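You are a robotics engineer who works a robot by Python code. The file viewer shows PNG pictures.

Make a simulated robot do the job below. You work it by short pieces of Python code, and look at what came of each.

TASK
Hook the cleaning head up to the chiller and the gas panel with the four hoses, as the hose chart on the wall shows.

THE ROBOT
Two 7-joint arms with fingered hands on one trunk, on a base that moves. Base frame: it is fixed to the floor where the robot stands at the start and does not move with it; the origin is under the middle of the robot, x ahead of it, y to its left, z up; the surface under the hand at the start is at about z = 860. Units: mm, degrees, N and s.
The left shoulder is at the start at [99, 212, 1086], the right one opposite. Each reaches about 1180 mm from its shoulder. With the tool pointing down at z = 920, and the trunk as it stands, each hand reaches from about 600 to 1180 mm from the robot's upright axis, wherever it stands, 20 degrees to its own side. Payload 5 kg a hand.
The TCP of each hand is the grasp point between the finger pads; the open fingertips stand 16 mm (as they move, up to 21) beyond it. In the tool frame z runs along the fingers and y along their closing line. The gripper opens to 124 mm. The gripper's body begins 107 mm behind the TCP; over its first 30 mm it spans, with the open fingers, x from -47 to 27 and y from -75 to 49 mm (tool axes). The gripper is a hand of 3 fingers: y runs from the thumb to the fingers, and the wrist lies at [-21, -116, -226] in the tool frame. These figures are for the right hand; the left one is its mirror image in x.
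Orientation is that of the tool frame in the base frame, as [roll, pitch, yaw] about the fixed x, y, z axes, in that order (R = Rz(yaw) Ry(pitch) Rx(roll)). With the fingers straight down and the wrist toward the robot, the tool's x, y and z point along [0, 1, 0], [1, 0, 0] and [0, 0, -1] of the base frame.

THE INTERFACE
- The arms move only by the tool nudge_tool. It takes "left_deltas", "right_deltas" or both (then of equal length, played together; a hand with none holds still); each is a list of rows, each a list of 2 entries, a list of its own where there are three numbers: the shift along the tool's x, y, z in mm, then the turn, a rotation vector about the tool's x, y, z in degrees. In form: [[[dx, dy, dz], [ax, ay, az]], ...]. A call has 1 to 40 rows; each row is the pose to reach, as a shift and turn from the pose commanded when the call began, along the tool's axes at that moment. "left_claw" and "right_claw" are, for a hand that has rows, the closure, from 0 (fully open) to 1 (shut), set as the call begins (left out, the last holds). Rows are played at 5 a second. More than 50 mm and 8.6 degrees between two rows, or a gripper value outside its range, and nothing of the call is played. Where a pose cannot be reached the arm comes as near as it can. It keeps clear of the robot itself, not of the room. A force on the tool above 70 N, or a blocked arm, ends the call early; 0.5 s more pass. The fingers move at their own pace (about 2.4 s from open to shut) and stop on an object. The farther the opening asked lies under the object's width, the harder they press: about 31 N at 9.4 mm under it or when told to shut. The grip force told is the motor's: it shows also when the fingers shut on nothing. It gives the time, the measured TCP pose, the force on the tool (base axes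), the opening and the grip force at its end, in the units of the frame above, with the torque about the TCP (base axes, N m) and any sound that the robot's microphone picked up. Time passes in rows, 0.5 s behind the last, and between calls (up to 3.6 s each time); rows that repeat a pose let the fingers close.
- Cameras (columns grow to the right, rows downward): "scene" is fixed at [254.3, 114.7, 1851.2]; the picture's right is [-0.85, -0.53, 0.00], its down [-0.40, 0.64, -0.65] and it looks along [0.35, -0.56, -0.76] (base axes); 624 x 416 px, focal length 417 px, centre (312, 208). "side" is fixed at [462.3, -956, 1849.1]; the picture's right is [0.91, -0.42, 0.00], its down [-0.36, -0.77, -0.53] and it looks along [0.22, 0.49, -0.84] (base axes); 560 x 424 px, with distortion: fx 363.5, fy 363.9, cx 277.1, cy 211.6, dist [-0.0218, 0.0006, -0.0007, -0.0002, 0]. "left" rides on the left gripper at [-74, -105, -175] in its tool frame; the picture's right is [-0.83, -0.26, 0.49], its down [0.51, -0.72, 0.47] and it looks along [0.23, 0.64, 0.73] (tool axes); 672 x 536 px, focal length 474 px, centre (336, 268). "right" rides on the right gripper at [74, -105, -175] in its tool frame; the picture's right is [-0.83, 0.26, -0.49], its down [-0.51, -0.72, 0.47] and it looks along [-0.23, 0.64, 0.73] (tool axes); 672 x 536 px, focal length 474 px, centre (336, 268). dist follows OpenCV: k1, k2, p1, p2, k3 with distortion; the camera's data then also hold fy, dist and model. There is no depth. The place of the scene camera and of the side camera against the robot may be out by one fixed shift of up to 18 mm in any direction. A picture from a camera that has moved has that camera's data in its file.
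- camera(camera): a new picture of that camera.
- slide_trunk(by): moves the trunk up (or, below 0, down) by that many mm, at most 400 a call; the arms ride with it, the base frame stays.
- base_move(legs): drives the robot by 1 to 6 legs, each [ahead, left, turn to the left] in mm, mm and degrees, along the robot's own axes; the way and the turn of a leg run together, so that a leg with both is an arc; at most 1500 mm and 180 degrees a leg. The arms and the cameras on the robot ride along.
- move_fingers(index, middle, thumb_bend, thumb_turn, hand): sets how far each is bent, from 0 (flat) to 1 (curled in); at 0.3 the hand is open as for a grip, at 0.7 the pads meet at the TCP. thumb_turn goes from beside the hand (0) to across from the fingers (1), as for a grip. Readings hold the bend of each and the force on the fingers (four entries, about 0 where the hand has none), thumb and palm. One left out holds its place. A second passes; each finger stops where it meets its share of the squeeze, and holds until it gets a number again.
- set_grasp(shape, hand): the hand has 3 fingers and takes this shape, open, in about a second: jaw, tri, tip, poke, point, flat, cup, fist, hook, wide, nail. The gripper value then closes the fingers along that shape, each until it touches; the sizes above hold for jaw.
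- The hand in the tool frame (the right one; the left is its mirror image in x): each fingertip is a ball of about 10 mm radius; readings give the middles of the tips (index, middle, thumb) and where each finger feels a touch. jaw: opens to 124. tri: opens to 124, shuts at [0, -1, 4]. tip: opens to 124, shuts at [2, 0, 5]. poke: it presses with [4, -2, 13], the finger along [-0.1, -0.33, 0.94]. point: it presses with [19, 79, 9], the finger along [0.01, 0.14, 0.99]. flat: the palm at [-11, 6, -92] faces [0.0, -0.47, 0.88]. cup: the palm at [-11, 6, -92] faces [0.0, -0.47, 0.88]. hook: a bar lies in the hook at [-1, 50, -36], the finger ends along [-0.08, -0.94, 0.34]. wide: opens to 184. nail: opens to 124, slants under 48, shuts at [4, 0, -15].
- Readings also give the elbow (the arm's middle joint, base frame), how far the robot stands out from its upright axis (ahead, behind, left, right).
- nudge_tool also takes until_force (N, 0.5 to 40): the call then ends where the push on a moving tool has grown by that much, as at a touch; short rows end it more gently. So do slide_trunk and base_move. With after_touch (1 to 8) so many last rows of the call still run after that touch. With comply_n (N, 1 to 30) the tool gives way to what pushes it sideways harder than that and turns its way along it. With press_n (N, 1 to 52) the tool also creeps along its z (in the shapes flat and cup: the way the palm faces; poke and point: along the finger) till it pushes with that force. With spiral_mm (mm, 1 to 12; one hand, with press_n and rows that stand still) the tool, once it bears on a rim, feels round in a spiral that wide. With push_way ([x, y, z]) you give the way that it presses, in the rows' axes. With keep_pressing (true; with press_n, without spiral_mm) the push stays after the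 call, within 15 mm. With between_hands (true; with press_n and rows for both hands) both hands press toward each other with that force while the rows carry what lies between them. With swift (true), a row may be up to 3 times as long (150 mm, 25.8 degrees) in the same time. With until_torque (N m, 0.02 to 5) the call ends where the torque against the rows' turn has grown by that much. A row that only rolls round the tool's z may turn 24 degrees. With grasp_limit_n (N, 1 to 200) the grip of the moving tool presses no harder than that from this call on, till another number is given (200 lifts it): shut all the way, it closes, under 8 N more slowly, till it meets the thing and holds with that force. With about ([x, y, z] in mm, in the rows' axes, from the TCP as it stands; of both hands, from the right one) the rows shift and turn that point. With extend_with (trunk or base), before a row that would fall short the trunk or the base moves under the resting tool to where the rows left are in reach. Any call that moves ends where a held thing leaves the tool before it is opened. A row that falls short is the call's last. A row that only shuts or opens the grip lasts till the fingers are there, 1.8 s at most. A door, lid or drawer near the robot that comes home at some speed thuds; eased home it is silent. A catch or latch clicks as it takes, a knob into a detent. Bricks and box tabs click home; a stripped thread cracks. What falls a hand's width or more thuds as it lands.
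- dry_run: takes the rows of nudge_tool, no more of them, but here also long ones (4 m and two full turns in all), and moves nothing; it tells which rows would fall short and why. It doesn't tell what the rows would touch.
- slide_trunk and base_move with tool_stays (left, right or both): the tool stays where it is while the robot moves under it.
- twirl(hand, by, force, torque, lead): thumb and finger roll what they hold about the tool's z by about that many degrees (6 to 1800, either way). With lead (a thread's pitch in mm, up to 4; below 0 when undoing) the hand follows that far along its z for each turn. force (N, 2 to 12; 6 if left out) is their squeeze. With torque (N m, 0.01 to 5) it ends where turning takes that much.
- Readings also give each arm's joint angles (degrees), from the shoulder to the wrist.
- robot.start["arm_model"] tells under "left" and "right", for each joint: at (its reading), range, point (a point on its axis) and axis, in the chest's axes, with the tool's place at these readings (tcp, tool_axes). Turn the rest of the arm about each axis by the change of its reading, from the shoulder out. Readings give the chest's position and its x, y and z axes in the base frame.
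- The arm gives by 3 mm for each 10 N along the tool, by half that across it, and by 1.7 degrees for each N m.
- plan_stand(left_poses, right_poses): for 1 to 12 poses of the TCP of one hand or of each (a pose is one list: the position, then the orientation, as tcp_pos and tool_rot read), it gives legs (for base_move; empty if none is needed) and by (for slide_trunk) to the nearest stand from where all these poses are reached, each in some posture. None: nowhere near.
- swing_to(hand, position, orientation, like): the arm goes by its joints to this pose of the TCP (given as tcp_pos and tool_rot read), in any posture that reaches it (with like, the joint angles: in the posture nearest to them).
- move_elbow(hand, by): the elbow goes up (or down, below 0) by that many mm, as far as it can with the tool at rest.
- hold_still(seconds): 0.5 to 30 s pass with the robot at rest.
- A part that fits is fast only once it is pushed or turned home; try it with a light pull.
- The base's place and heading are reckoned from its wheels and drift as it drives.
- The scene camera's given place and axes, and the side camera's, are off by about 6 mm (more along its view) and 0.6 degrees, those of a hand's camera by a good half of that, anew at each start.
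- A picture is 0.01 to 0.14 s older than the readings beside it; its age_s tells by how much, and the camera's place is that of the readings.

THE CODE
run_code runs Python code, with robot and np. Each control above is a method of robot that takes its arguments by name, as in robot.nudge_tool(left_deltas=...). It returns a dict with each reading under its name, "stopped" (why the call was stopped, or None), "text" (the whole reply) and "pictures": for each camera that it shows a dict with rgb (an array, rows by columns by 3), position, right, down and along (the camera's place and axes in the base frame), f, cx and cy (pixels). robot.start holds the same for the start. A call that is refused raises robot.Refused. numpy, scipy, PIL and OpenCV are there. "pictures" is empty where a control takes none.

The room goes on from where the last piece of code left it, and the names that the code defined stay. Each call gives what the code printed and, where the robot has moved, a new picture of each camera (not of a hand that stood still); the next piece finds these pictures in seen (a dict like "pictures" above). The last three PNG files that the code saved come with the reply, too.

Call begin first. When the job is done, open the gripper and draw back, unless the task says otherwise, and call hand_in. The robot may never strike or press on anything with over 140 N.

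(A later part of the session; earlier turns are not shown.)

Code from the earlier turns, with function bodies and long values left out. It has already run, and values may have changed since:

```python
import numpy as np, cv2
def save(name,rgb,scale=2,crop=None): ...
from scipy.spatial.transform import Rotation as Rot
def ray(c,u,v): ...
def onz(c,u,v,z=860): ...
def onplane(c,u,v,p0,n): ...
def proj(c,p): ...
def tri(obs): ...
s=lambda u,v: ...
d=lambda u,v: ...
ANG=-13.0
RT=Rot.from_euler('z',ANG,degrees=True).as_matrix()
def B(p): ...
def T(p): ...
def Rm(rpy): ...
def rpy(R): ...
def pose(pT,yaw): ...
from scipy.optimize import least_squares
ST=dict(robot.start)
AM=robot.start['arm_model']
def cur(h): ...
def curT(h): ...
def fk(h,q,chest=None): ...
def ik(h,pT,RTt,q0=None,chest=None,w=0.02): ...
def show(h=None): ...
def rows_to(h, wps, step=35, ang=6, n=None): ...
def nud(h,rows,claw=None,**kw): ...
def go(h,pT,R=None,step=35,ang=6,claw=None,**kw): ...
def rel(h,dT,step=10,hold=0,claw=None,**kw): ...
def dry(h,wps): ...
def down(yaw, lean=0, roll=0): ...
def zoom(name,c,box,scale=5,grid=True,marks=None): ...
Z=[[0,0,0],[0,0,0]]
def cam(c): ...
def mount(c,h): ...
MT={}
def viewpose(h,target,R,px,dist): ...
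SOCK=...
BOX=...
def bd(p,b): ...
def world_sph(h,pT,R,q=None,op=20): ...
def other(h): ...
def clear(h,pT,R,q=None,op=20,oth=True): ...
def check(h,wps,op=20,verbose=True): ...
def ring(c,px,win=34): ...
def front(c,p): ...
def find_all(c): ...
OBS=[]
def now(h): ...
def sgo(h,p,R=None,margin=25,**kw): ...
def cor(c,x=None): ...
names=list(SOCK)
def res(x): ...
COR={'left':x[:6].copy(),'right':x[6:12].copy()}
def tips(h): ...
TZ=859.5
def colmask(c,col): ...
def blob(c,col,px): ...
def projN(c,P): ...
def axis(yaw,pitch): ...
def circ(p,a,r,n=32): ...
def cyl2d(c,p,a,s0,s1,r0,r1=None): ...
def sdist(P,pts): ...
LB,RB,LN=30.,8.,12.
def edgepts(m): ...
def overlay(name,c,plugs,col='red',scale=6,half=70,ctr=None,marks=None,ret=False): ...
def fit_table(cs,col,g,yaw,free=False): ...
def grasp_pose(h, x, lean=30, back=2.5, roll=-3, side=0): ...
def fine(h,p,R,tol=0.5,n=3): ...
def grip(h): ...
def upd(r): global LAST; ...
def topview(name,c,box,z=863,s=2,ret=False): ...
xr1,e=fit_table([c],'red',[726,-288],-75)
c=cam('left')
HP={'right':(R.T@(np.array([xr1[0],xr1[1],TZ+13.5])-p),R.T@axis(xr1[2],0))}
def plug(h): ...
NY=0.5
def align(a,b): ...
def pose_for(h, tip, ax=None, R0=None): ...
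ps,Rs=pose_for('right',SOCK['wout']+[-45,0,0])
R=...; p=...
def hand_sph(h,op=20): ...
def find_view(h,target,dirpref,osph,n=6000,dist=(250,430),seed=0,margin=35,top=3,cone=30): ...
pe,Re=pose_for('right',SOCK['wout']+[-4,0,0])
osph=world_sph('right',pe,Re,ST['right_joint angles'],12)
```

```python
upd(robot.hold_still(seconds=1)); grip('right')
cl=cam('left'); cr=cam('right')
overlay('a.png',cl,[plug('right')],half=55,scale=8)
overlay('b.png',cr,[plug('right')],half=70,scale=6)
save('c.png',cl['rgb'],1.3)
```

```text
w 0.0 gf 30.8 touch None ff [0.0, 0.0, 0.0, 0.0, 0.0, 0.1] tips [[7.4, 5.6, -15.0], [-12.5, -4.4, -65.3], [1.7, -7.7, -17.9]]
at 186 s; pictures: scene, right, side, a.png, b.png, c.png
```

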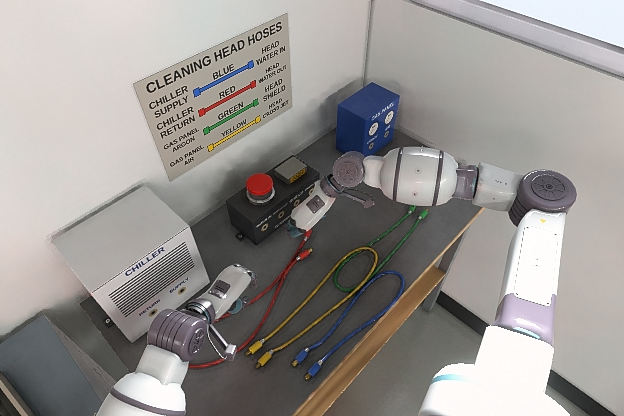

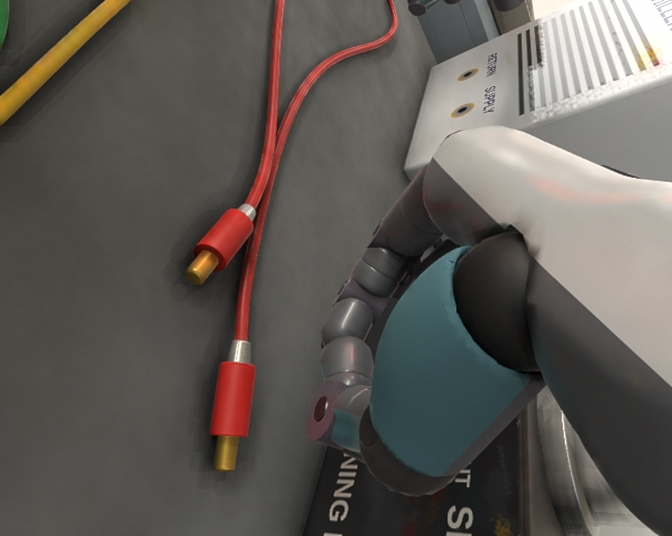

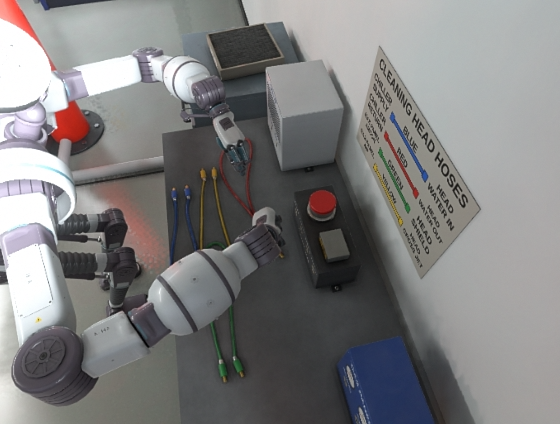

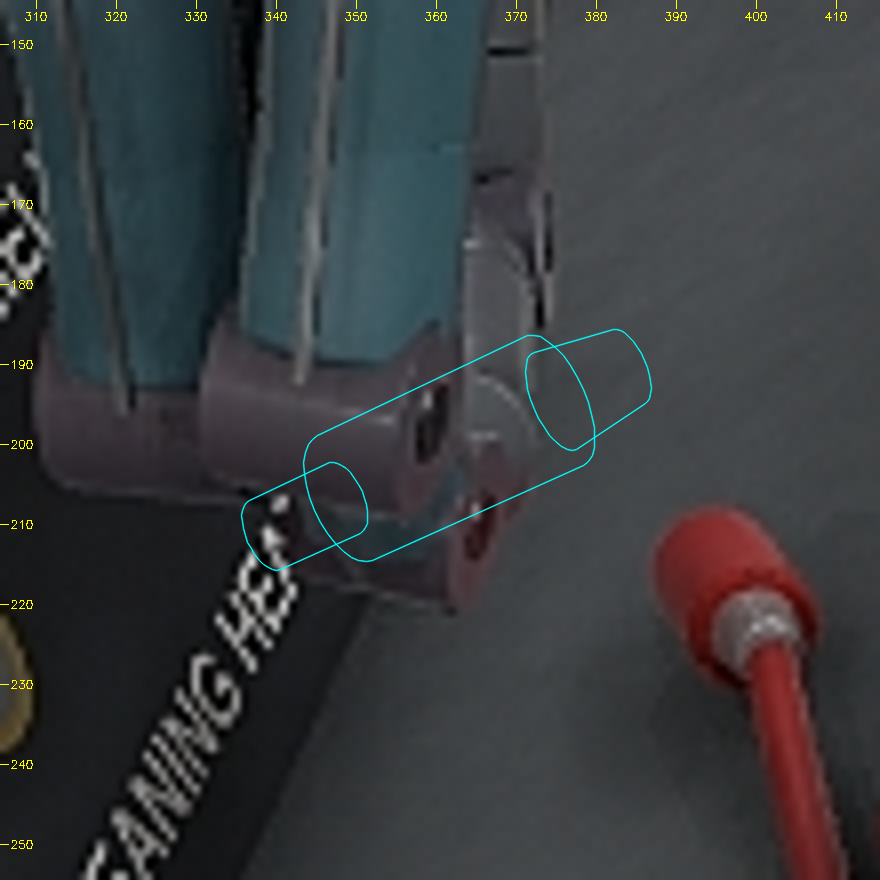

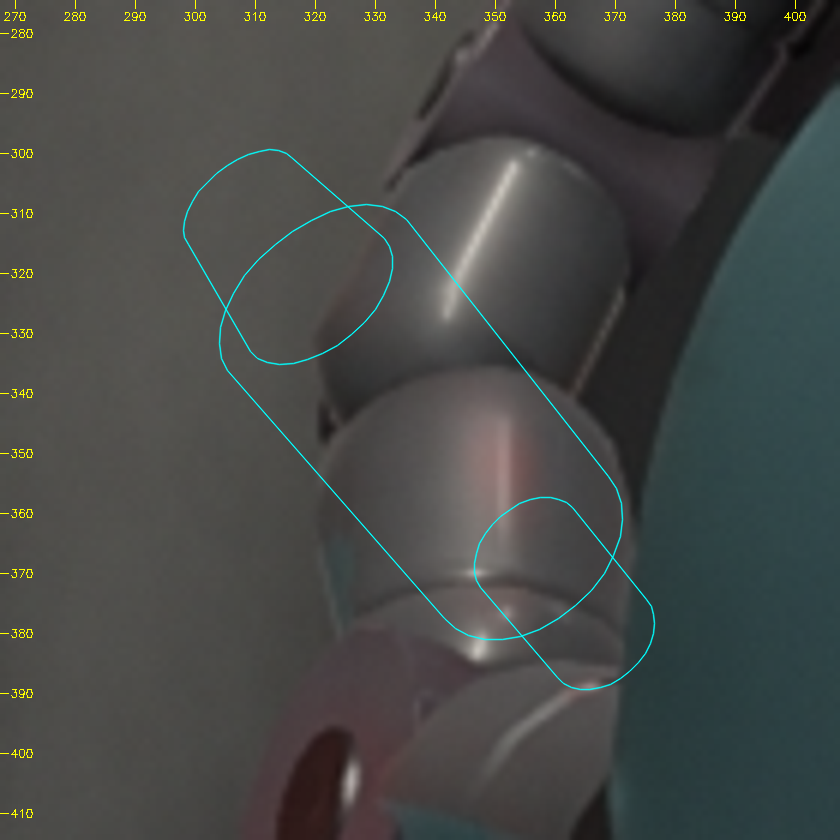

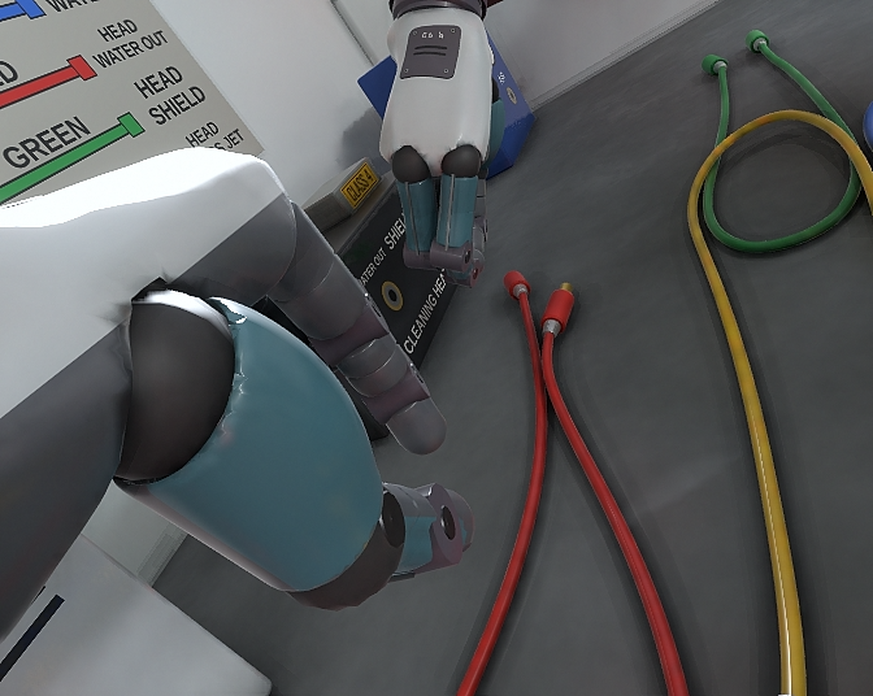

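```python
nud('right',[Z]*2,claw=0.85,grasp_limit_n=12)
sgo('right',[720,-380,1010],None)
sgo('right',[600,-620,1150],down(110,0))
upd(robot.set_grasp(shape='tip',hand='right')); nud('right',[Z]*8,claw=0.8)
nud('left',[Z]*4,claw=0.78)
def gR(h,yaw,lean=60,roll=0):
    # camera side up; plug tip toward yaw
    return down(yaw,lean,roll) if h=='right' else down(yaw+180,-lean,roll)
R=gR('left',-90); print(np.round(R,2))
check('left',[([700,-150,1000],gR('left',-90,30)),([740,-280,930],R),([760,-320,872],R)])
dry('left',[([700,-150,1000],gR('left',-90,30)),([740,-280,930],R),([760,-320,872],R),([760,-320,920],R),([825,-322,914],gR('left',0))])
```

```text
[[ 0.   1.  -0. ]
 [ 0.5 -0.  -0.9]
 [-0.9  0.  -0.5]]
[ 700. -150. 1000.] ikerr 0.0 q [112.   8. -64. 108.  50. -83.  86.] [(70, 'fore', 'cab'), (98, 'p', 'chiller'), (104, 'f', 'chiller')]
[ 740. -280.  930.] ikerr 0.0 q [ 93.   0. -63.  99.  34. -54.  93.] [(-35, 'fore', 'table'), (41, 'f', 'head'), (43, 'upper', 'table')]
[ 760. -320.  872.] ikerr 0.0 q [ 90.  -3. -66.  91.  31. -48.  92.] [(-61, 'fore', 'table'), (-1, 'f', 'table'), (21, 'f', 'head')]
20 rows: left hand would fall short: row 18, 19, 20 (row 18: joint 2 at its end (1 is at the shoulder); short by 3.0 mm and 4.0 degrees; no clear posture reaches the last pose from here; it does with the base -141.0 mm ahead and -141.0 to the left; it does with the tool turned by [-15.0, 3.0, -26.0] degrees about the base axes; with extend_with the robot looks for a place from which the rows are in reach)
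left fingertips at the last pose, as now bent (base frame): [[741.0, -477.0, 913.0], [675.0, -490.0, 932.0], [728.0, -523.0, 913.0]]
at 200 s; pictures: scene, right, left, side
```

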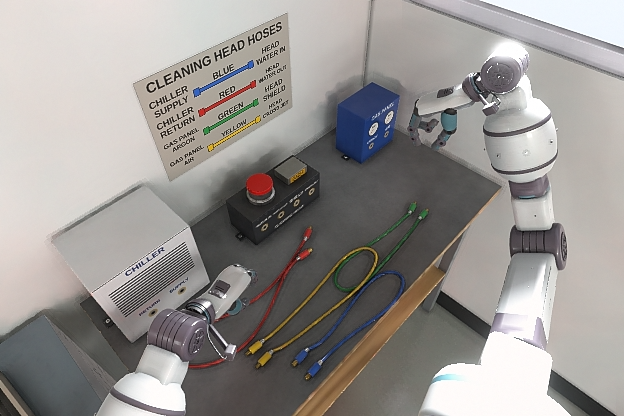

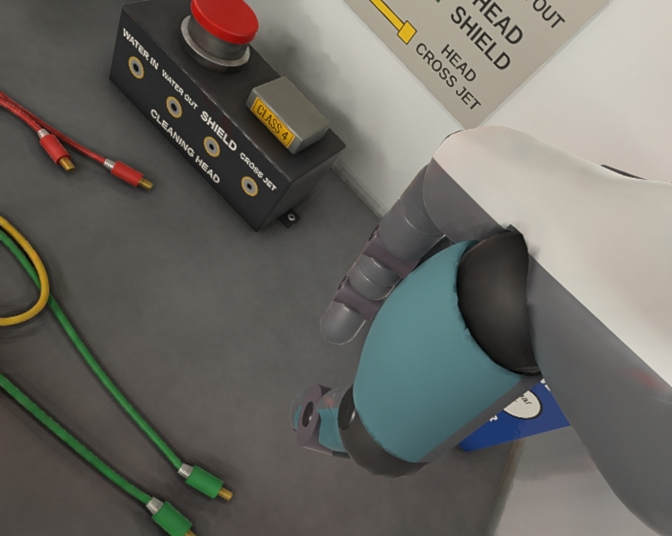

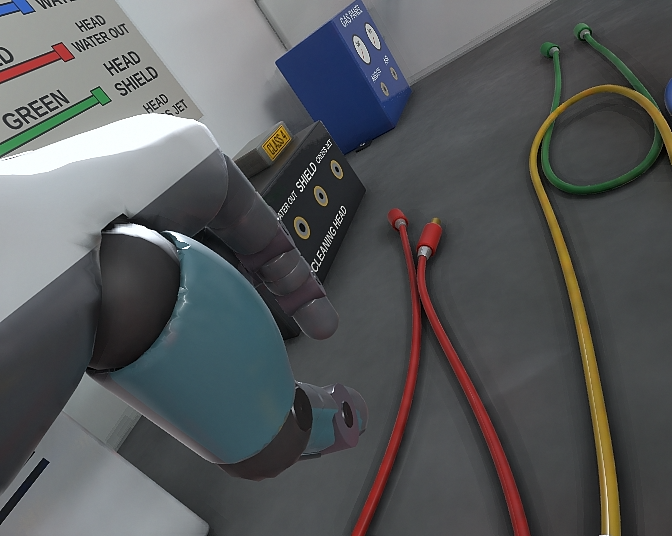

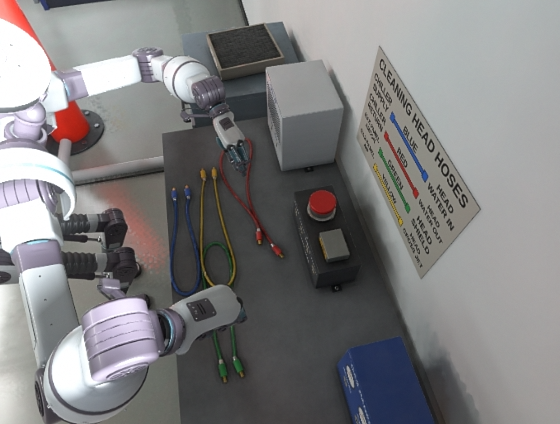

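```python
def elbowT(h): return T(fk(h,ST[h+'_joint angles'])[2][3])
sgo('left',[680,-20,1080],down(45,0,-20))
R=down(103,0,-45)
check('right',[([640,-450,1230],R)]); dry('right',[([640,-450,1230],R)])
sgo('right',[640,-450,1230],R)
show('right'); print(ST['stands out'],now('right'))
r=upd(robot.slide_trunk(by=120)); print(r['stopped']); show(); print(ST['chest position'],ST['chest axes'],ST['stands out'],ST['trunk travel left (down, up)'])
```

```text
[ 640. -450. 1230.] ikerr 0.0 q [ 39.  62.  62. 126.  75. -78.  11.] [(113, 'fore', 'table'), (156, 'upper', 'table'), (267, 'fore', 'rwall')]
4 rows: every row is in reach
right fingertips at the last pose, as now bent (base frame): [[541.0, -581.0, 1242.0], [479.0, -596.0, 1267.0], [507.0, -583.0, 1211.0]]
right T [ 639.6 -450.6 1230.4] rpyT [134.8  -0.1 103.2] F [ 0.9 -0.4  0.9] w 28.0 gf 0.1 q [ 37.4  62.2  63.1 125.8  75.4 -77.6  10.6] elb [ 261.2 -608.   896.8]
[703.0, 297.0, 489.0, 728.0] [(119, 'fore', 'table'), (160, 'upper', 'table'), (265, 'fore', 'rwall')]
None
left T [ 679.7  -18.8 1199.7] rpyT [160.   -0.2  45. ] F [-0.3 -0.5 -0.5] w 27.3 gf 0.1 q [104.7  20.  -50.3 113.2  63.6 -75.3  24.2] elb [ 434.8  458.8 1105.8]
right T [ 640.6 -451.3 1348.3] rpyT [134.8  -0.1 103.4] F [-0.  -0.3  0. ] w 28.0 gf 0.0 q [ 36.7  62.7  57.3 124.1  73.5 -77.9  10.5] elb [ 265.2 -608.1 1013.2]
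[60.4, -0.5, 1212.8] [[0.8677, 0.0001, -0.497], [-0.0001, 1.0, 0.0001], [0.497, -0.0001, 0.8677]] [704.0, 271.0, 436.0, 730.0] [-399.0, 164.0]
at 206 s; pictures: scene, right, left, side
```

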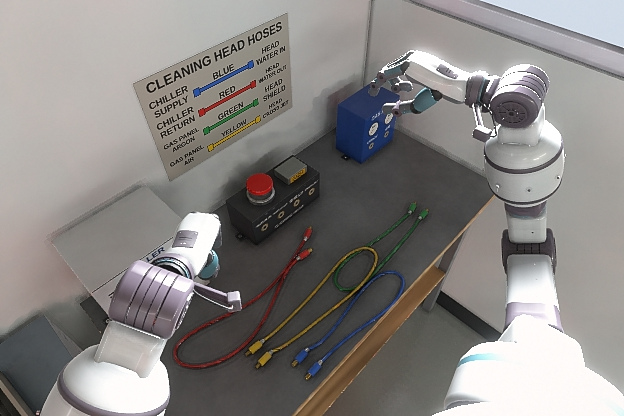

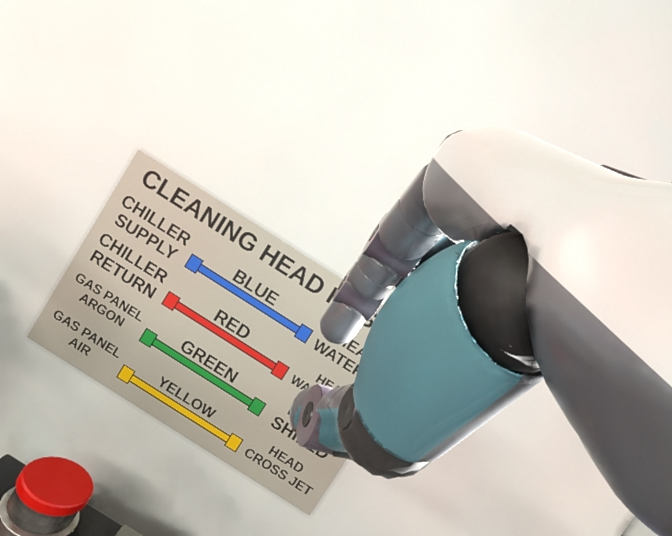

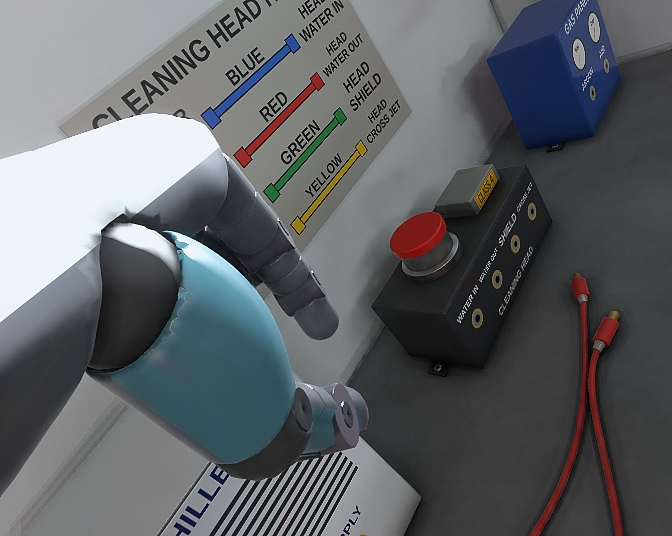

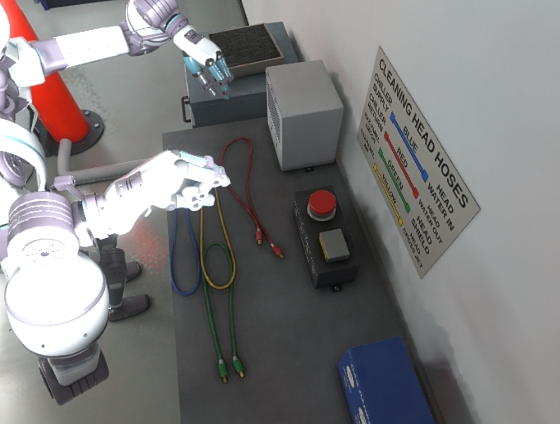

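```python
r=upd(robot.move_elbow(hand='right',by=-200)); print(r['stopped']); show('right'); print(ST['stands out'],now('right'))
def baseT():
    x,y,hd=ST['robot x, y, heading']; p=T([x,y,0]); return p[0],p[1],hd-ANG
def chest_at(u,v,hd,dz=0):
    x,y,h0=ST['robot x, y, heading']; Rz=Rot.from_euler('z',hd+ANG-h0,degrees=True).as_matrix()
    return B([u,v,dz])+Rz@(np.array(ST['chest position'])-[x,y,0]),Rz@np.array(ST['chest axes']).T
def arm_sph(h,q,chest=None):
    _,_,pts=fk(h,q,chest); sh,el,wr=T(pts[1]),T(pts[3]),T(pts[5]); p5=T(pts[4]); d=(p5-wr)/np.linalg.norm(p5-wr)
    out=[(wr+d*s,r,'fore') for s,r in((70,52),(140,76),(195,82),(260,68),(340,55))]+[(el,66,'elbow')]
    out+=[(sh+(el-sh)*t,58,'upper') for t in(.3,.55,.8)]
    return out
def world_sph(h,pT,R,q=None,op=20,chest=None):
    out=[(np.array(pT)+R@c,r,n) for c,r,n in hand_sph(h,op)]
    return out+(arm_sph(h,q,chest) if q is not None else [])
def armclear(h,q,chest=None):
    return min((bd(c,b)-r,n,k) for c,r,n in arm_sph(h,q,chest) for k,b in BOX.items())
def ik_elbow(h,pT,R,ez,q0,chest=None):
    m=AM[h]; lo,hi=np.array(m['range']).T; p=B(pT);Rb=RT@R
    def f(q):
        a,b,pts=fk(h,q,chest); return np.r_[a-p,300*Rot.from_matrix(b@Rb.T).as_rotvec(),0.05*(pts[3][2]-ez),0.005*(q-q0)]
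    s=least_squares(f,np.clip(q0,lo+.5,hi-.5),bounds=(lo,hi),max_nfev=60)
    return s.x,np.linalg.norm(s.fun[:6]),T(fk(h,s.x,chest)[2][3])
print(baseT())
q0=np.array(ST['left_joint angles'])
for b in [(-30,-250,0),(-30,-380,0),(-100,-380,0)]:
    ch=chest_at(*b); print('base',b)
    for nm,p,R in [('pick1',[765,-335,872],gR('left',-65)),('pick2',[715,-290,872],gR('left',-90)),('wout',[826,-322,916],gR('left',0)),('return',[822,108,916],gR('left',0)),('green',[561,-651,872],gR('left',-90))]:
        for ez in(1000,1200):
            q,e,el=ik_elbow('left',p,R,ez,q0,ch); print(' ',nm,ez,'e%.1f'%e,np.round(q),np.round(el),armclear('left',q,ch))
```

```text
None
right T [ 640.6 -450.6 1349.8] rpyT [134.8  -0.1 103.4] F [ 0.5 -0.5 -0.2] w 28.0 gf 0.2 q [ 54.9  55.6  48.9 124.1  68.3 -89.6   6.4] elb [ 341.4 -559.9  988.5]
[704.0, 271.0, 436.0, 707.0] [(99, 'fore', 'table'), (167, 'upper', 'table'), (312, 'fore', 'rwall')]
(np.float64(-2.795846848913272), np.float64(0.9966144677967138), 12.9)
base (-30, -250, 0)
  pick1 1000 e0.0 [ 89.  36. -83. 109.   2. -51. 143.] [ 405.  211. 1000.] (np.float64(31.897107380404805), 'fore', 'table')
  pick1 1200 e0.3 [ 114.   33. -113.  109.   -2.  -51.  172.] [ 466.  193. 1147.] (np.float64(81.87455933798299), 'fore', 'table')
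  pick2 1000 e0.0 [ 84.  46. -74. 108.  39. -23.  97.] [ 346.  278. 1000.] (np.float64(31.909776316676584), 'fore', 'table')
  pick2 1200 e0.2 [ 116.   44. -116.  108.  -15.  -17.  172.] [ 416.  267. 1165.] (np.float64(84.83753861078401), 'fore', 'table')
  wout 1000 e0.6 [  86.    5.  -71.   86.  -14. -115.  159.] [455. -31. 946.] (np.float64(19.677864330895545), 'elbow', 'table')
  wout 1200 e4.1 [  89.    6.  -75.   86.  -10. -115.  163.] [466. -23. 965.] (np.float64(39.041514870383025), 'elbow', 'table')
  return 1000 e0.0 [ 79.  51. -61. 108.  -2. -92. 158.] [ 308.  310. 1000.] (np.float64(56.95548894593708), 'fore', 'table')
  return 1200 e0.5 [ 99.  54. -87. 108.   8. -92. 172.] [ 339.  328. 1095.] (np.float64(98.1348895365793), 'fore', 'table')
  green 1000 e0.0 [ 95.   8. -96. 106.   2. -53. 145.] [ 483.   -5. 1000.] (np.float64(32.01455422177787), 'fore', 'table')
  green 1200 e0.3 [ 115.    3. -115.  106.    0.  -52.  172.] [ 526.  -47. 1144.] (np.float64(81.45867132706007), 'fore', 'table')
base (-30, -380, 0)
  pick1 1000 e0.0 [ 81.  49. -72. 112.   7. -41. 135.] [ 324.  168. 1000.] (np.float64(31.729108104530383), 'fore', 'table')
  pick1 1200 e0.2 [ 115.   47. -115.  112.   -7.  -41.  172.] [ 396.  160. 1160.] (np.float64(83.80450589305872), 'fore', 'table')
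  pick2 1000 e0.0 [ 73.  55. -60. 107.  73. -22.  61.] [ 267.  207. 1000.] (np.float64(32.05251410614869), 'fore', 'table')
  pick2 1200 e0.3 [ 113.   57. -111.  107.  -22.   -4.  172.] [ 332.  215. 1155.] (np.float64(83.30529300017292), 'fore', 'table')
  wout 1000 e0.0 [  93.   22.  -79.   98.   -1. -113.  168.] [ 460.  -25. 1000.] (np.float64(56.964975064143914), 'fore', 'table')
  wout 1200 e0.7 [  97.   22.  -84.   98.    4. -113.  172.] [ 471.  -21. 1027.] (np.float64(70.15271867811032), 'fore', 'table')
  return 1000 e0.0 [ 67.  58. -46. 105.  -0. -79. 152.] [ 237.  222. 1000.] (np.float64(57.000531096023224), 'fore', 'table')
  return 1200 e0.3 [103.  65. -92. 105.  10. -77. 172.] [ 275.  248. 1133.] (np.float64(111.08322052212202), 'fore', 'table')
  green 1000 e0.0 [ 93.  25. -95. 118.   1. -49. 142.] [ 451.   -3. 1000.] (np.float64(31.388169255841376), 'fore', 'table')
  green 1200 e0.3 [ 115.   19. -118.  118.   -6.  -50.  172.] [ 511.  -47. 1150.] (np.float64(81.93481793592514), 'fore', 'table')
base (-100, -380, 0)
  pick1 1000 e0.0 [ 85.  44. -72. 101.  13. -36. 129.] [ 286.  139. 1000.] (np.float64(32.117901369798574), 'fore', 'table')
  pick1 1200 e0.2 [ 116.   43. -114.  101.   -4.  -34.  172.] [ 350.  132. 1162.] (np.float64(84.6297742450895), 'fore', 'table')
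  pick2 1000 e0.0 [ 79.  50. -62.  96.  86. -23.  48.] [ 243.  177. 1000.] (np.float64(32.348490653948375), 'fore', 'table')
  pick2 1200 e0.3 [ 112.   52. -108.   96.  164.   -2.  -12.] [ 297.  186. 1146.] (np.float64(82.30191931192826), 'fore', 'table')
  wout 1000 e0.0 [  93.   18.  -76.   86.   -2. -105.  164.] [ 399.  -54. 1000.] (np.float64(56.738798025511414), 'fore', 'table')
  wout 1200 e0.6 [ 101.   19.  -87.   86.    8. -105.  172.] [ 418.  -45. 1053.] (np.float64(82.29541471657922), 'fore', 'table')
  return 1000 e0.3 [ 77. -23.  53.  93. -35. -41.  55.] [ 328. -330.  914.] (np.float64(11.97166792583478), 'fore', 'table')
  return 1200 e1.0 [ 78. -23.  53.  93. -35. -41.  54.] [ 329. -330.  915.] (np.float64(12.398661974582907), 'fore', 'table')
  green 1000 e0.0 [ 93.  24. -90. 110.   7. -42. 136.] [ 383.   -8. 1000.] (np.float64(32.57946496566055), 'fore', 'table')
  green 1200 e0.2 [ 116.   19. -117.  110.   -5.  -41.  172.] [ 441.  -46. 1158.] (np.float64(83.69164800816702), 'fore', 'table')
at 207 s; pictures: scene, side
```

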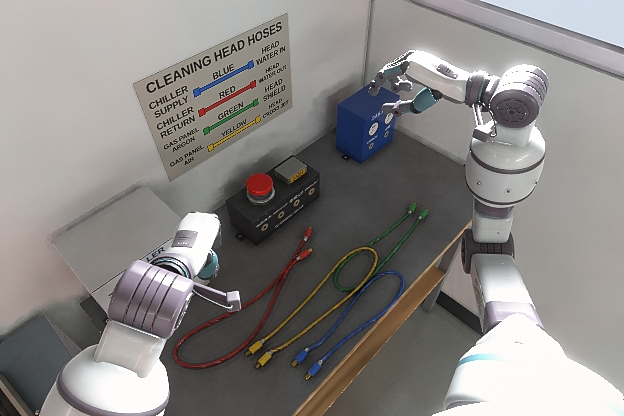

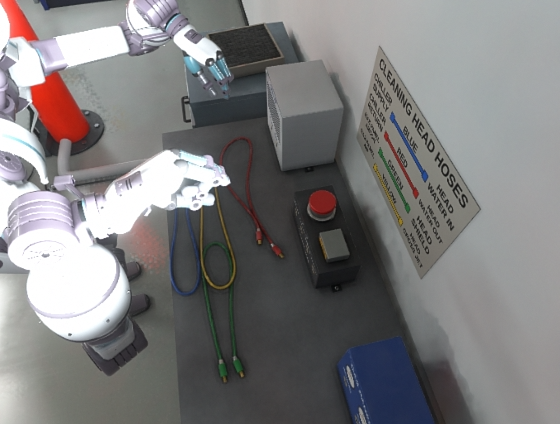

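```python
R=down(115,0,-45)
check('right',[([660,-290,1380],R)]); 
sgo('right',[660,-290,1380],R)
r=upd(robot.move_elbow(hand='right',by=-100))
show('right'); print(elbowT('right'),ST['stands out'],now('right'))
assert elbowT('right')[1]>-500
dv=B([-60,-300,0])
r=upd(robot.base_move(legs=[[float(dv[0]),float(dv[1]),0]])); print(r['stopped'],baseT()); show()
upd(robot.hold_still(seconds=1))
c=cam('left'); o=find_all(cor(c)); 
for k,v in o.items(): print(k,np.round(v,1),projN(cor(c),[SOCK[k]])[0])
```

```text
[ 660. -290. 1380.] ikerr 0.0 q [ 66.  62.  25. 128.  72. -80.  20.] [(108, 'elbow', 'table'), (175, 'upper', 'table'), (198, 'fore', 'table')]
right T [ 659.2 -290.4 1377.8] rpyT [134.9   0.1 114.9] F [-0.   0.6  0. ] w 28.0 gf 0.2 q [ 79.2  45.2  25.8 128.2  63.6 -98.6  11.9] elb [ 466.1 -469.5 1014.3]
[ 465.7 -469.1 1015.2] [703.0, 272.0, 436.0, 651.0] [(89, 'elbow', 'table'), (140, 'upper', 'table'), (206, 'fore', 'table')]
None (np.float64(-60.17420632378297), np.float64(-299.9232650084064), 12.7)
left T [ 617.  -321.7 1199.2] rpyT [160.   -0.2  44.8] F [0.7 0.7 0.6] w 27.3 gf 0.1 q [104.8  20.  -50.3 113.1  63.8 -75.3  24.2] elb [ 378.2  159.4 1105.9]
right T [ 596.8 -592.3 1378.4] rpyT [135.    0.1 114.6] F [-0.1 -0.   0.7] w 28.0 gf 0.0 q [ 79.2  45.3  25.8 128.2  63.6 -98.6  11.9] elb [ 403.3 -769.3 1018.5]
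wout [341.4 479.3  24.1] [342.1 480. ]
cross [396.1 382.1  20.9] [396.3 382.9]
at 215 s; pictures: scene, right, left, side
```

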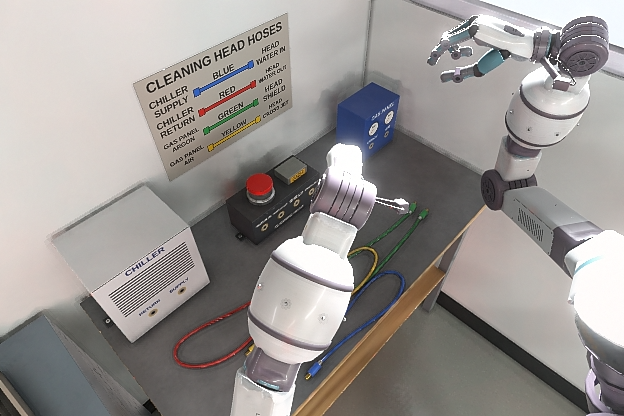

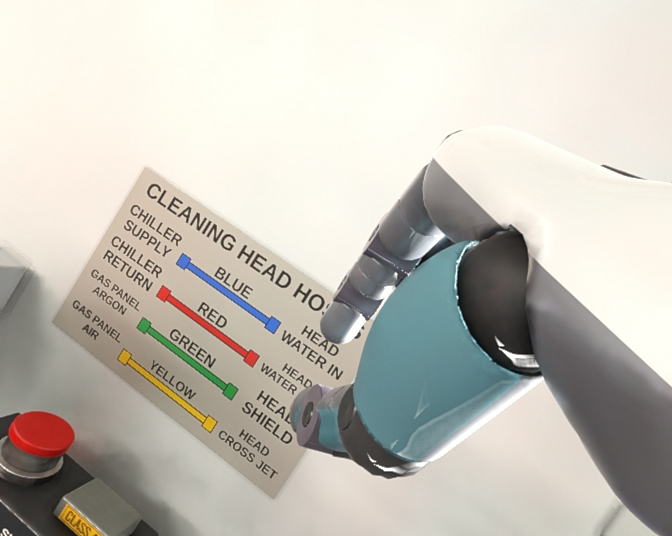

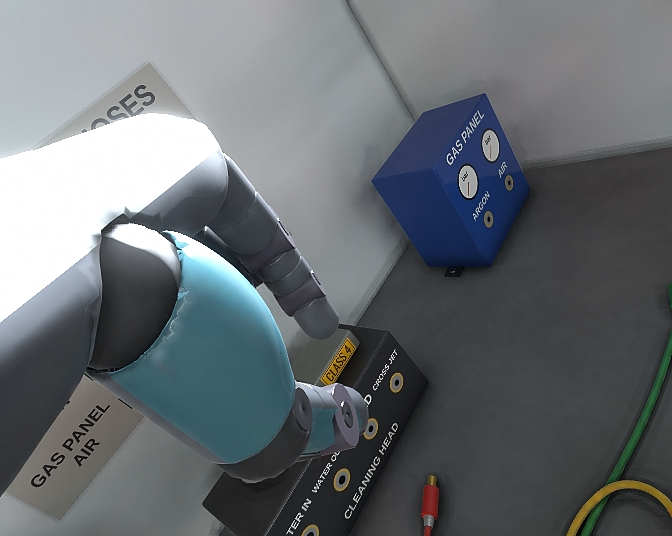

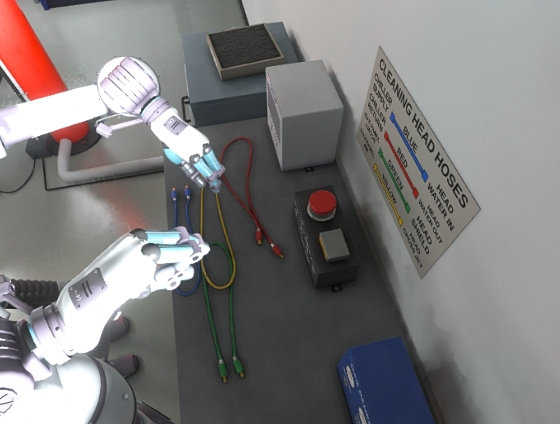

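```python
def now(h): return clear(h,*curT(h),ST[h+'_joint angles'],ST[h+'_width'])
sgo('left',[715,-270,1020],gR('left',-75,35)); show('left'); print(now('left'),elbowT('left'))
r=upd(robot.move_elbow(hand='left',by=80)); print(now('left'),elbowT('left'))
sgo('left',[745,-290,950],gR('left',-70,55),margin=10); show('left'); print(now('left'),elbowT('left'))
upd(robot.hold_still(seconds=.5)); c=cam('left')
topview('a.png',c,(660,840,-420,-200),866,4)
```

```text
left T [ 714.7 -271.5 1020.5] rpyT [-179.5   35.2  104.9] F [-1.6  0.8  0.5] w 27.3 gf 0.1 q [ 84.8  17.8 -47.7 107.3  37.5 -81.   76. ] elb [326.2 130.5 957.2]
[(90, 'elbow', 'table'), (92, 'f', 'cap'), (93, 'fore', 'table')] [324.9 130.4 959.1]
[(93, 'f', 'cap'), (96, 'f', 'head'), (129, 'p', 'cap')] [ 334.4  188.7 1042.9]
left T [ 745.7 -288.9  949.7] rpyT [179.9  55.1 109.7] F [-0.4 -0.4  0.3] w 27.3 gf 0.1 q [ 81.5  24.7 -59.1 104.2  30.2 -51.1  97.2] elb [285.1 175.6 942.4]
[(47, 'f', 'head'), (57, 'fore', 'table'), (64, 'f', 'cap')] [283.  173.2 942.6]
at 221 s; pictures: scene, left, side, a.png
```

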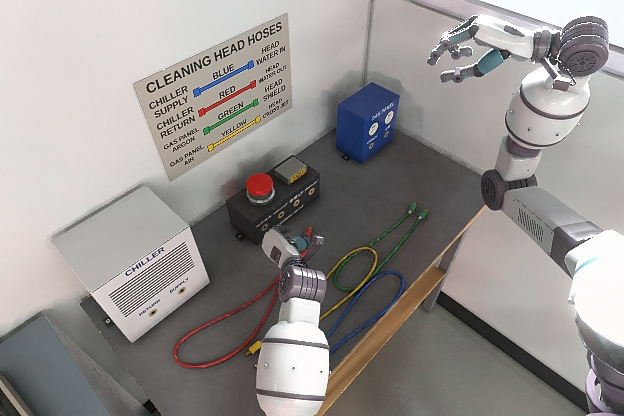

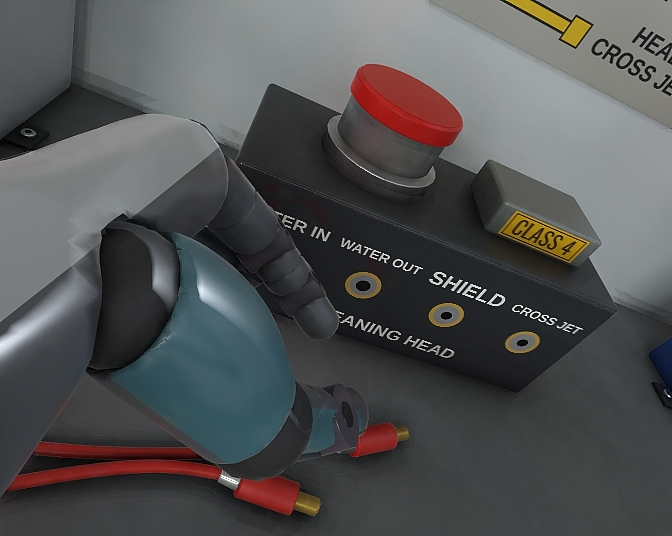

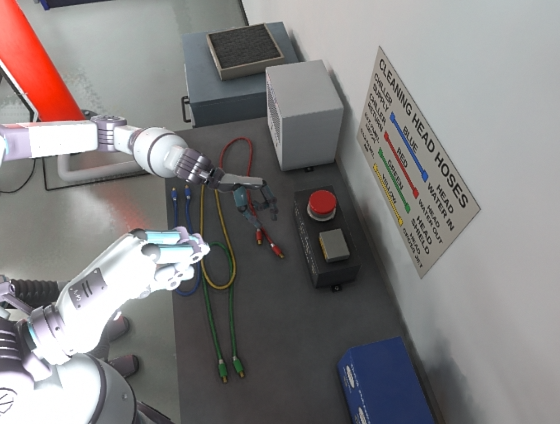

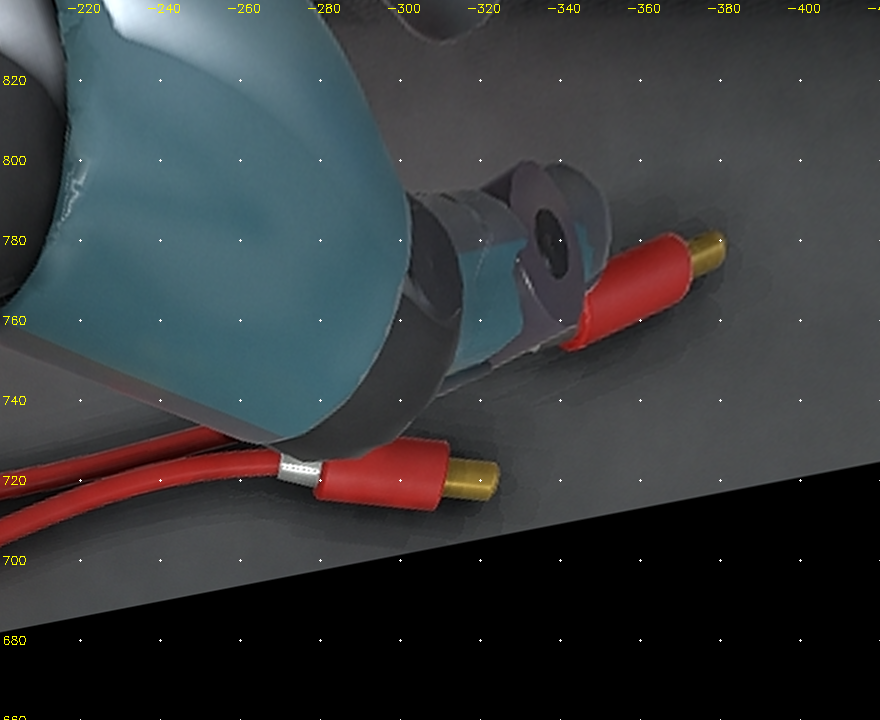

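```python
def elbow_up(h,z=1080):
    e=elbowT(h)[2]
    if e<z-20:
        r=upd(robot.move_elbow(hand=h,by=float(z-e)))
        if r['stopped']: print('elbow:',r['stopped'])
    return elbowT(h)
print(elbow_up('left',1120))
sgo('left',[745,-280,915],gR('left',-66,58),margin=10); print(now('left'),elbowT('left'))
print(elbow_up('left',1120)); show('left')
upd(robot.hold_still(seconds=.5)); c=cam('left')
xr1,e=fit_table([c],'red',[767,-357],-65); print(xr1,e)
overlay('a.png',c,[(np.r_[xr1[:2],TZ+8],axis(xr1[2],0))],half=70,scale=6)
for k,v in find_all(cor(c)).items(): print(k,np.round(v,1),projN(cor(c),[SOCK[k]])[0])
```

```text
[ 330.9  226.2 1115.4]
[(42, 'f', 'table'), (51, 'f', 'head'), (69, 'f', 'cap')] [ 317.   227.6 1072.4]
[ 329.2  226.2 1113.9]
left T [ 745.6 -280.1  915.4] rpyT [179.5  58.1 113.6] F [-0.3  0.2  0.6] w 27.3 gf 0.2 q [108.7  30.7 -99.2 104.3  12.  -38.6 146.7] elb [ 331.2  225.9 1115.9]
[ 764.6 -353.6  -66.2] 0.38143830642917465
win [314.8 220.7  39.9] [309.  217.7]
wout [406.9 264.4  38.6] [401.  260.8]
shield [491.1 304.3  38.2] [485.  300.3]
cross [568.7 341.1  38.2] [562.6 336.7]
at 225 s; pictures: scene, left, side, a.png
```

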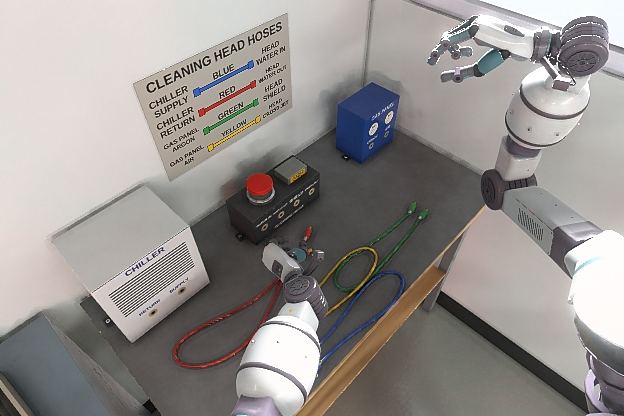

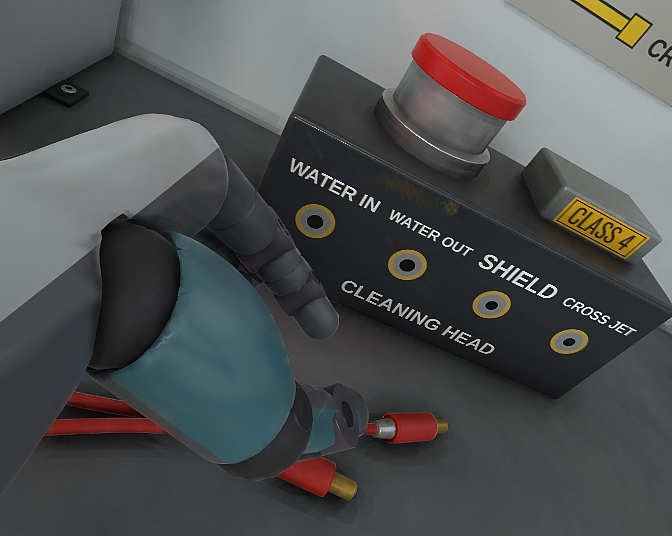

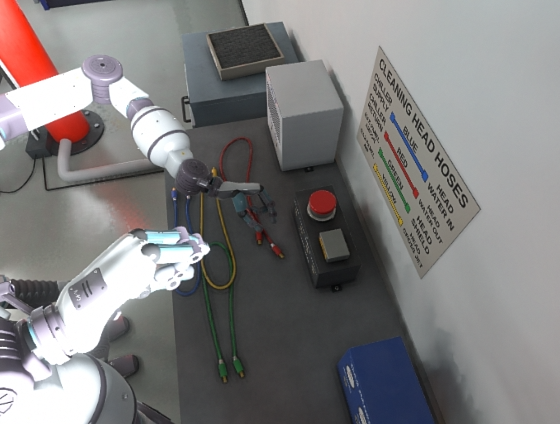

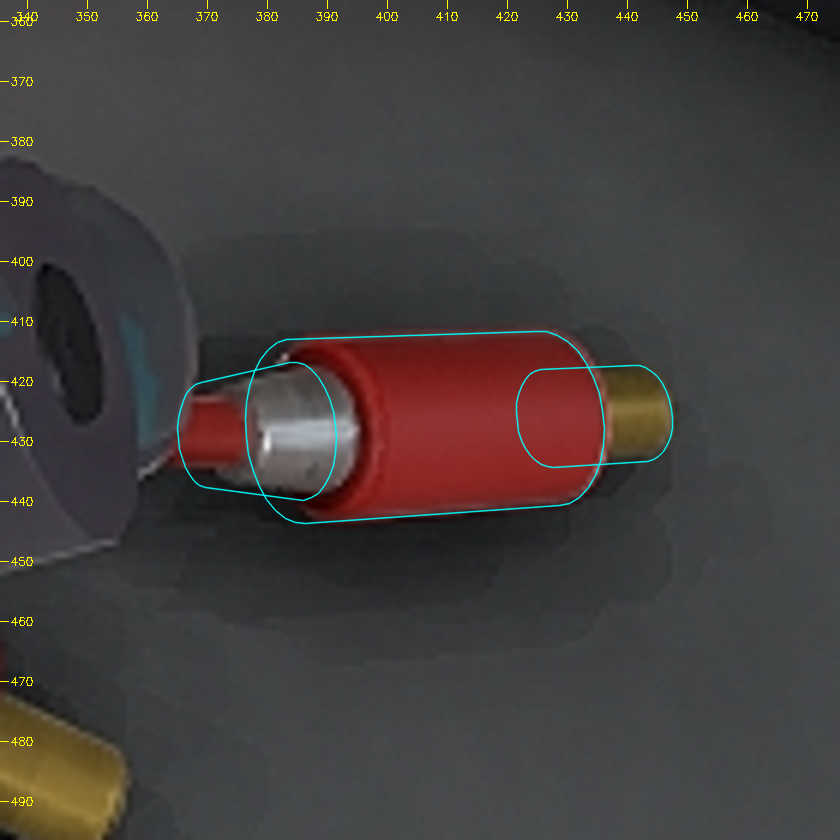

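```python
LB=29.
NEW=[c]
for p,R in [([735,-300,945],gR('left',-50,60)),([720,-330,960],gR('left',-80,45)),([735,-330,960],gR('left',-66,25)),([745,-300,930],gR('left',-66,58))]:
    sgo('left',p,R,margin=10); elbow_up('left',1100); upd(robot.hold_still(seconds=.5)); NEW.append(cam('left'))
OBS2=[]
for c in NEW:
    o=find_all(cor(c)); print({k:np.round(np.array(v[:2])-projN(cor(c),[SOCK[k]])[0],1).tolist() for k,v in o.items()})
    for k,v in o.items(): OBS2.append((c,k,v[0],v[1]))
def drift(p,d):
    c0=np.array([0,-300,0]); return Rot.from_euler('z',d[2],degrees=True).as_matrix()@(p-c0)+c0+[d[0],d[1],0]
def res(x):
    cs={'left':x[:6],'right':x[6:12]}; P=x[15:].reshape(-1,3); o=[]
    for c,k,u,v in OBS: o+=list(projN(cor(c,cs[c['hand']]),[P[names.index(k)]])[0]-[u,v])
    for c,k,u,v in OBS2: o+=list(projN(cor(c,cs[c['hand']]),[drift(P[names.index(k)],x[12:15])])[0]-[u,v])
    o+=list(x[:3]/3*.7)+list(x[3:6]/.35*.7)+list(x[6:9]/3*.7)+list(x[9:12]/.35*.7)+list(x[12:15]/[5,5,.3]*.7)
    return np.array(o)
x0=np.r_[COR['left'],COR['right'],0,0,0,np.array([SOCK[k] for k in names],float).ravel()]
s_=least_squares(res,x0); x=s_.x
print('rms',np.sqrt(np.mean(s_.fun[:-15]**2))); print(np.round(x[:6],2).tolist(),np.round(x[6:12],2).tolist(),np.round(x[12:15],2).tolist())
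for k,p in zip(names,x[15:].reshape(-1,3)): print(k,p,drift(p,x[12:15]))
print(np.round(s_.fun[2*len(OBS):-15].reshape(-1,2).T,1))
```

```text
{'win': [5.8, 3.0], 'wout': [5.9, 3.5], 'shield': [6.1, 4.0], 'cross': [6.0, 4.5]}
{'win': [4.2, 1.0], 'wout': [4.5, 1.8], 'shield': [4.9, 2.7], 'cross': [5.1, 3.5]}
{'shield': [6.1, 3.2], 'cross': [6.1, 3.5]}
{'wout': [3.3, 2.9], 'shield': [4.4, 3.5], 'cross': [5.4, 4.1]}
{'wout': [4.2, 2.6], 'shield': [4.3, 3.2], 'cross': [4.2, 3.5]}
rms 0.6413465591458931
[2.72, 1.57, 2.0, -0.47, -0.08, 0.01] [3.84, -0.72, -1.49, -0.2, -0.19, -0.55] [-2.96, 1.54, -0.21]
return [841.5 108.7 916.9] [840.  107.1 916.9]
supply [842.   24.8 916.8] [840.2  23.3 916.8]
win [ 846.2 -257.7  915.5] [ 843.4 -259.3  915.5]
wout [ 846.8 -321.5  915.4] [ 843.8 -323.1  915.4]
shield [ 847.2 -385.4  915.4] [ 844.  -387.   915.4]
cross [ 847.8 -449.4  915.4] [ 844.3 -450.9  915.4]
argon [ 852.2 -743.3  913.8] [ 847.6 -744.9  913.8]
air [ 853.6 -828.2  913.6] [ 848.7 -829.7  913.6]
[[-0.3 -0.5 -0.4 -0.2 -0.3 -0.5 -0.4 -0.3 -0.9 -0.9  0.2 -0.  -0.2  0.9  1.2  1.4]
 [-0.5 -0.7 -0.6 -0.6  1.   0.8  0.7  0.5 -0.4 -0.4 -0.1 -0.1 -0.1  0.2  0.3  0.3]]
at 234 s; pictures: scene, left, side
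```

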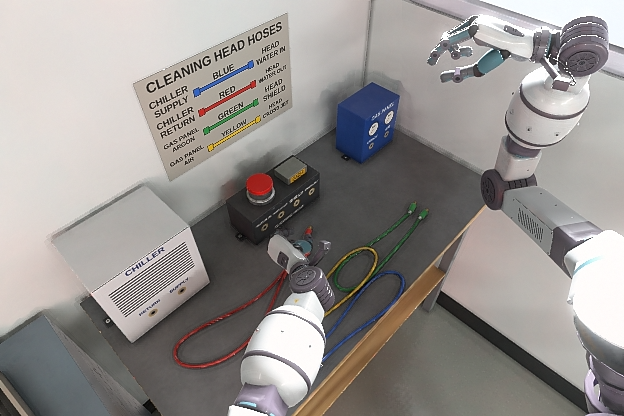

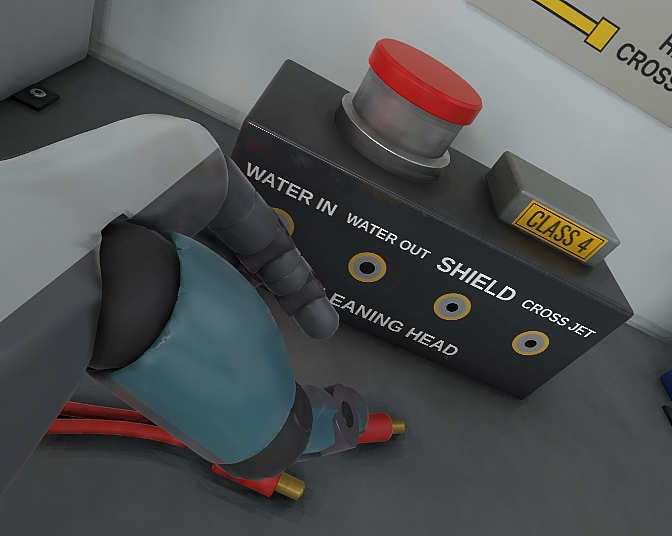

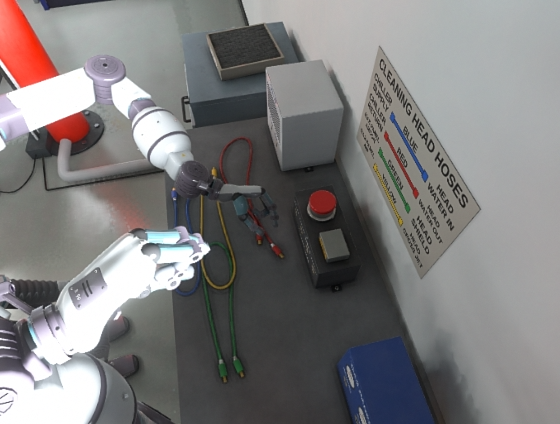

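```python
COR={'left':x[:6].copy(),'right':x[6:12].copy()}
SOCK0={k:p.copy() for k,p in zip(names,x[15:].reshape(-1,3))}
for k in names: SOCK[k]=drift(SOCK0[k],x[12:15])
TZ=860.3; NY=0.3
xr1,e=fit_table([NEW[0]],'red',[765,-355],-65); print(xr1,e,fit_table([NEW[0]],'red',[765,-355],-65,True))
def grasp_pose(h,x,lean=60,back=2.5,roll=0,side=0,hz=10.5):
    a=axis(x[2],0); R=gR(h,x[2],lean)
    R=Rot.from_rotvec(a*roll,degrees=True).as_matrix()@R
    ft=np.array(ST[h+'_fingertips']); mid=(ft[0]+ft[2])/2
    n=R[:,1].copy(); n[2]=0
    c=np.array([x[0],x[1],TZ+hz])-a*back+n*side
    return c-R@mid,R
pg,Rg=grasp_pose('left',xr1)
sgo('left',pg+[0,0,24],Rg,margin=5); print(elbow_up('left',1130)); print(fine('left',pg+[0,0,24],Rg,tol=.8)); print(now('left'))
r=rel('left',[0,0,-30],step=2,until_force=2.5); show('left'); print(tips('left')); grip('left')
r=rel('left',[0,0,-1],step=1,hold=2); show('left'); print(tips('left')); grip('left'); print(now('left'))
c=cam('left'); overlay('a.png',c,[(np.r_[xr1[:2],TZ+8],axis(xr1[2],0))],half=70,scale=6,marks=list(projN(cor(c),tips('left'))))
```

```text
[ 763.9 -351.6  -66.3] 0.38989704688620463 (array([ 764.6, -353. ,  -66.3,   26.2,    7.9]), 0.3772058270022285)
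[ 371.   170.6 1125.6]
[ 0.6  0.2 -0.2]
[(23, 'f', 'table'), (36, 'f', 'head'), (49, 'p', 'table')]
STOPPED: stopped in row 13 (left hand): the force on the tool changed by as much as was asked; the commanded pose now lies on the row's line, as far along as the tool got
left T [ 762.4 -347.1  873.7] rpyT [-179.9   60.1  113.8] F [-0.1 -0.2  1. ] w 28.5 gf 0.0 q [101.4  22.9 -95.6  97.3   6.2 -39.4 147.7] elb [ 353.1  167.  1055.3]
[[ 787.5 -341.6  872.4]
 [ 736.1 -297.5  891. ]
 [ 741.2 -359.6  872.8]]
w 28.5 gf 0.0 touch [None, None, [6.6, -27.0, 15.1]] ff [0.0, 0.1, 0.0, 0.0, 0.8, 0.0] tips [[-1.4, 25.2, 5.0], [12.9, -4.2, -57.2], [-0.7, -24.5, 3.0]]
left T [ 762.3 -347.1  873.6] rpyT [-179.9   60.1  113.8] F [ 0.3 -0.   1.6] w 29.0 gf 0.1 q [101.3  22.9 -95.6  97.3   6.2 -39.4 147.7] elb [ 353.1  167.  1055.3]
[[ 787.4 -341.6  872.3]
 [ 736.  -297.5  890.9]
 [ 740.1 -360.   872.6]]
w 29.0 gf 0.1 touch [None, None, [7.3, -26.4, 15.1]] ff [0.0, 0.0, 0.0, 0.1, 2.2, 0.0] tips [[-1.4, 25.2, 5.0], [12.9, -4.2, -57.2], [-0.6, -25.5, 3.0]]
[(1, 'f', 'table'), (26, 'p', 'table'), (34, 'f', 'head')]
at 242 s; pictures: scene, left, side, a.png
```

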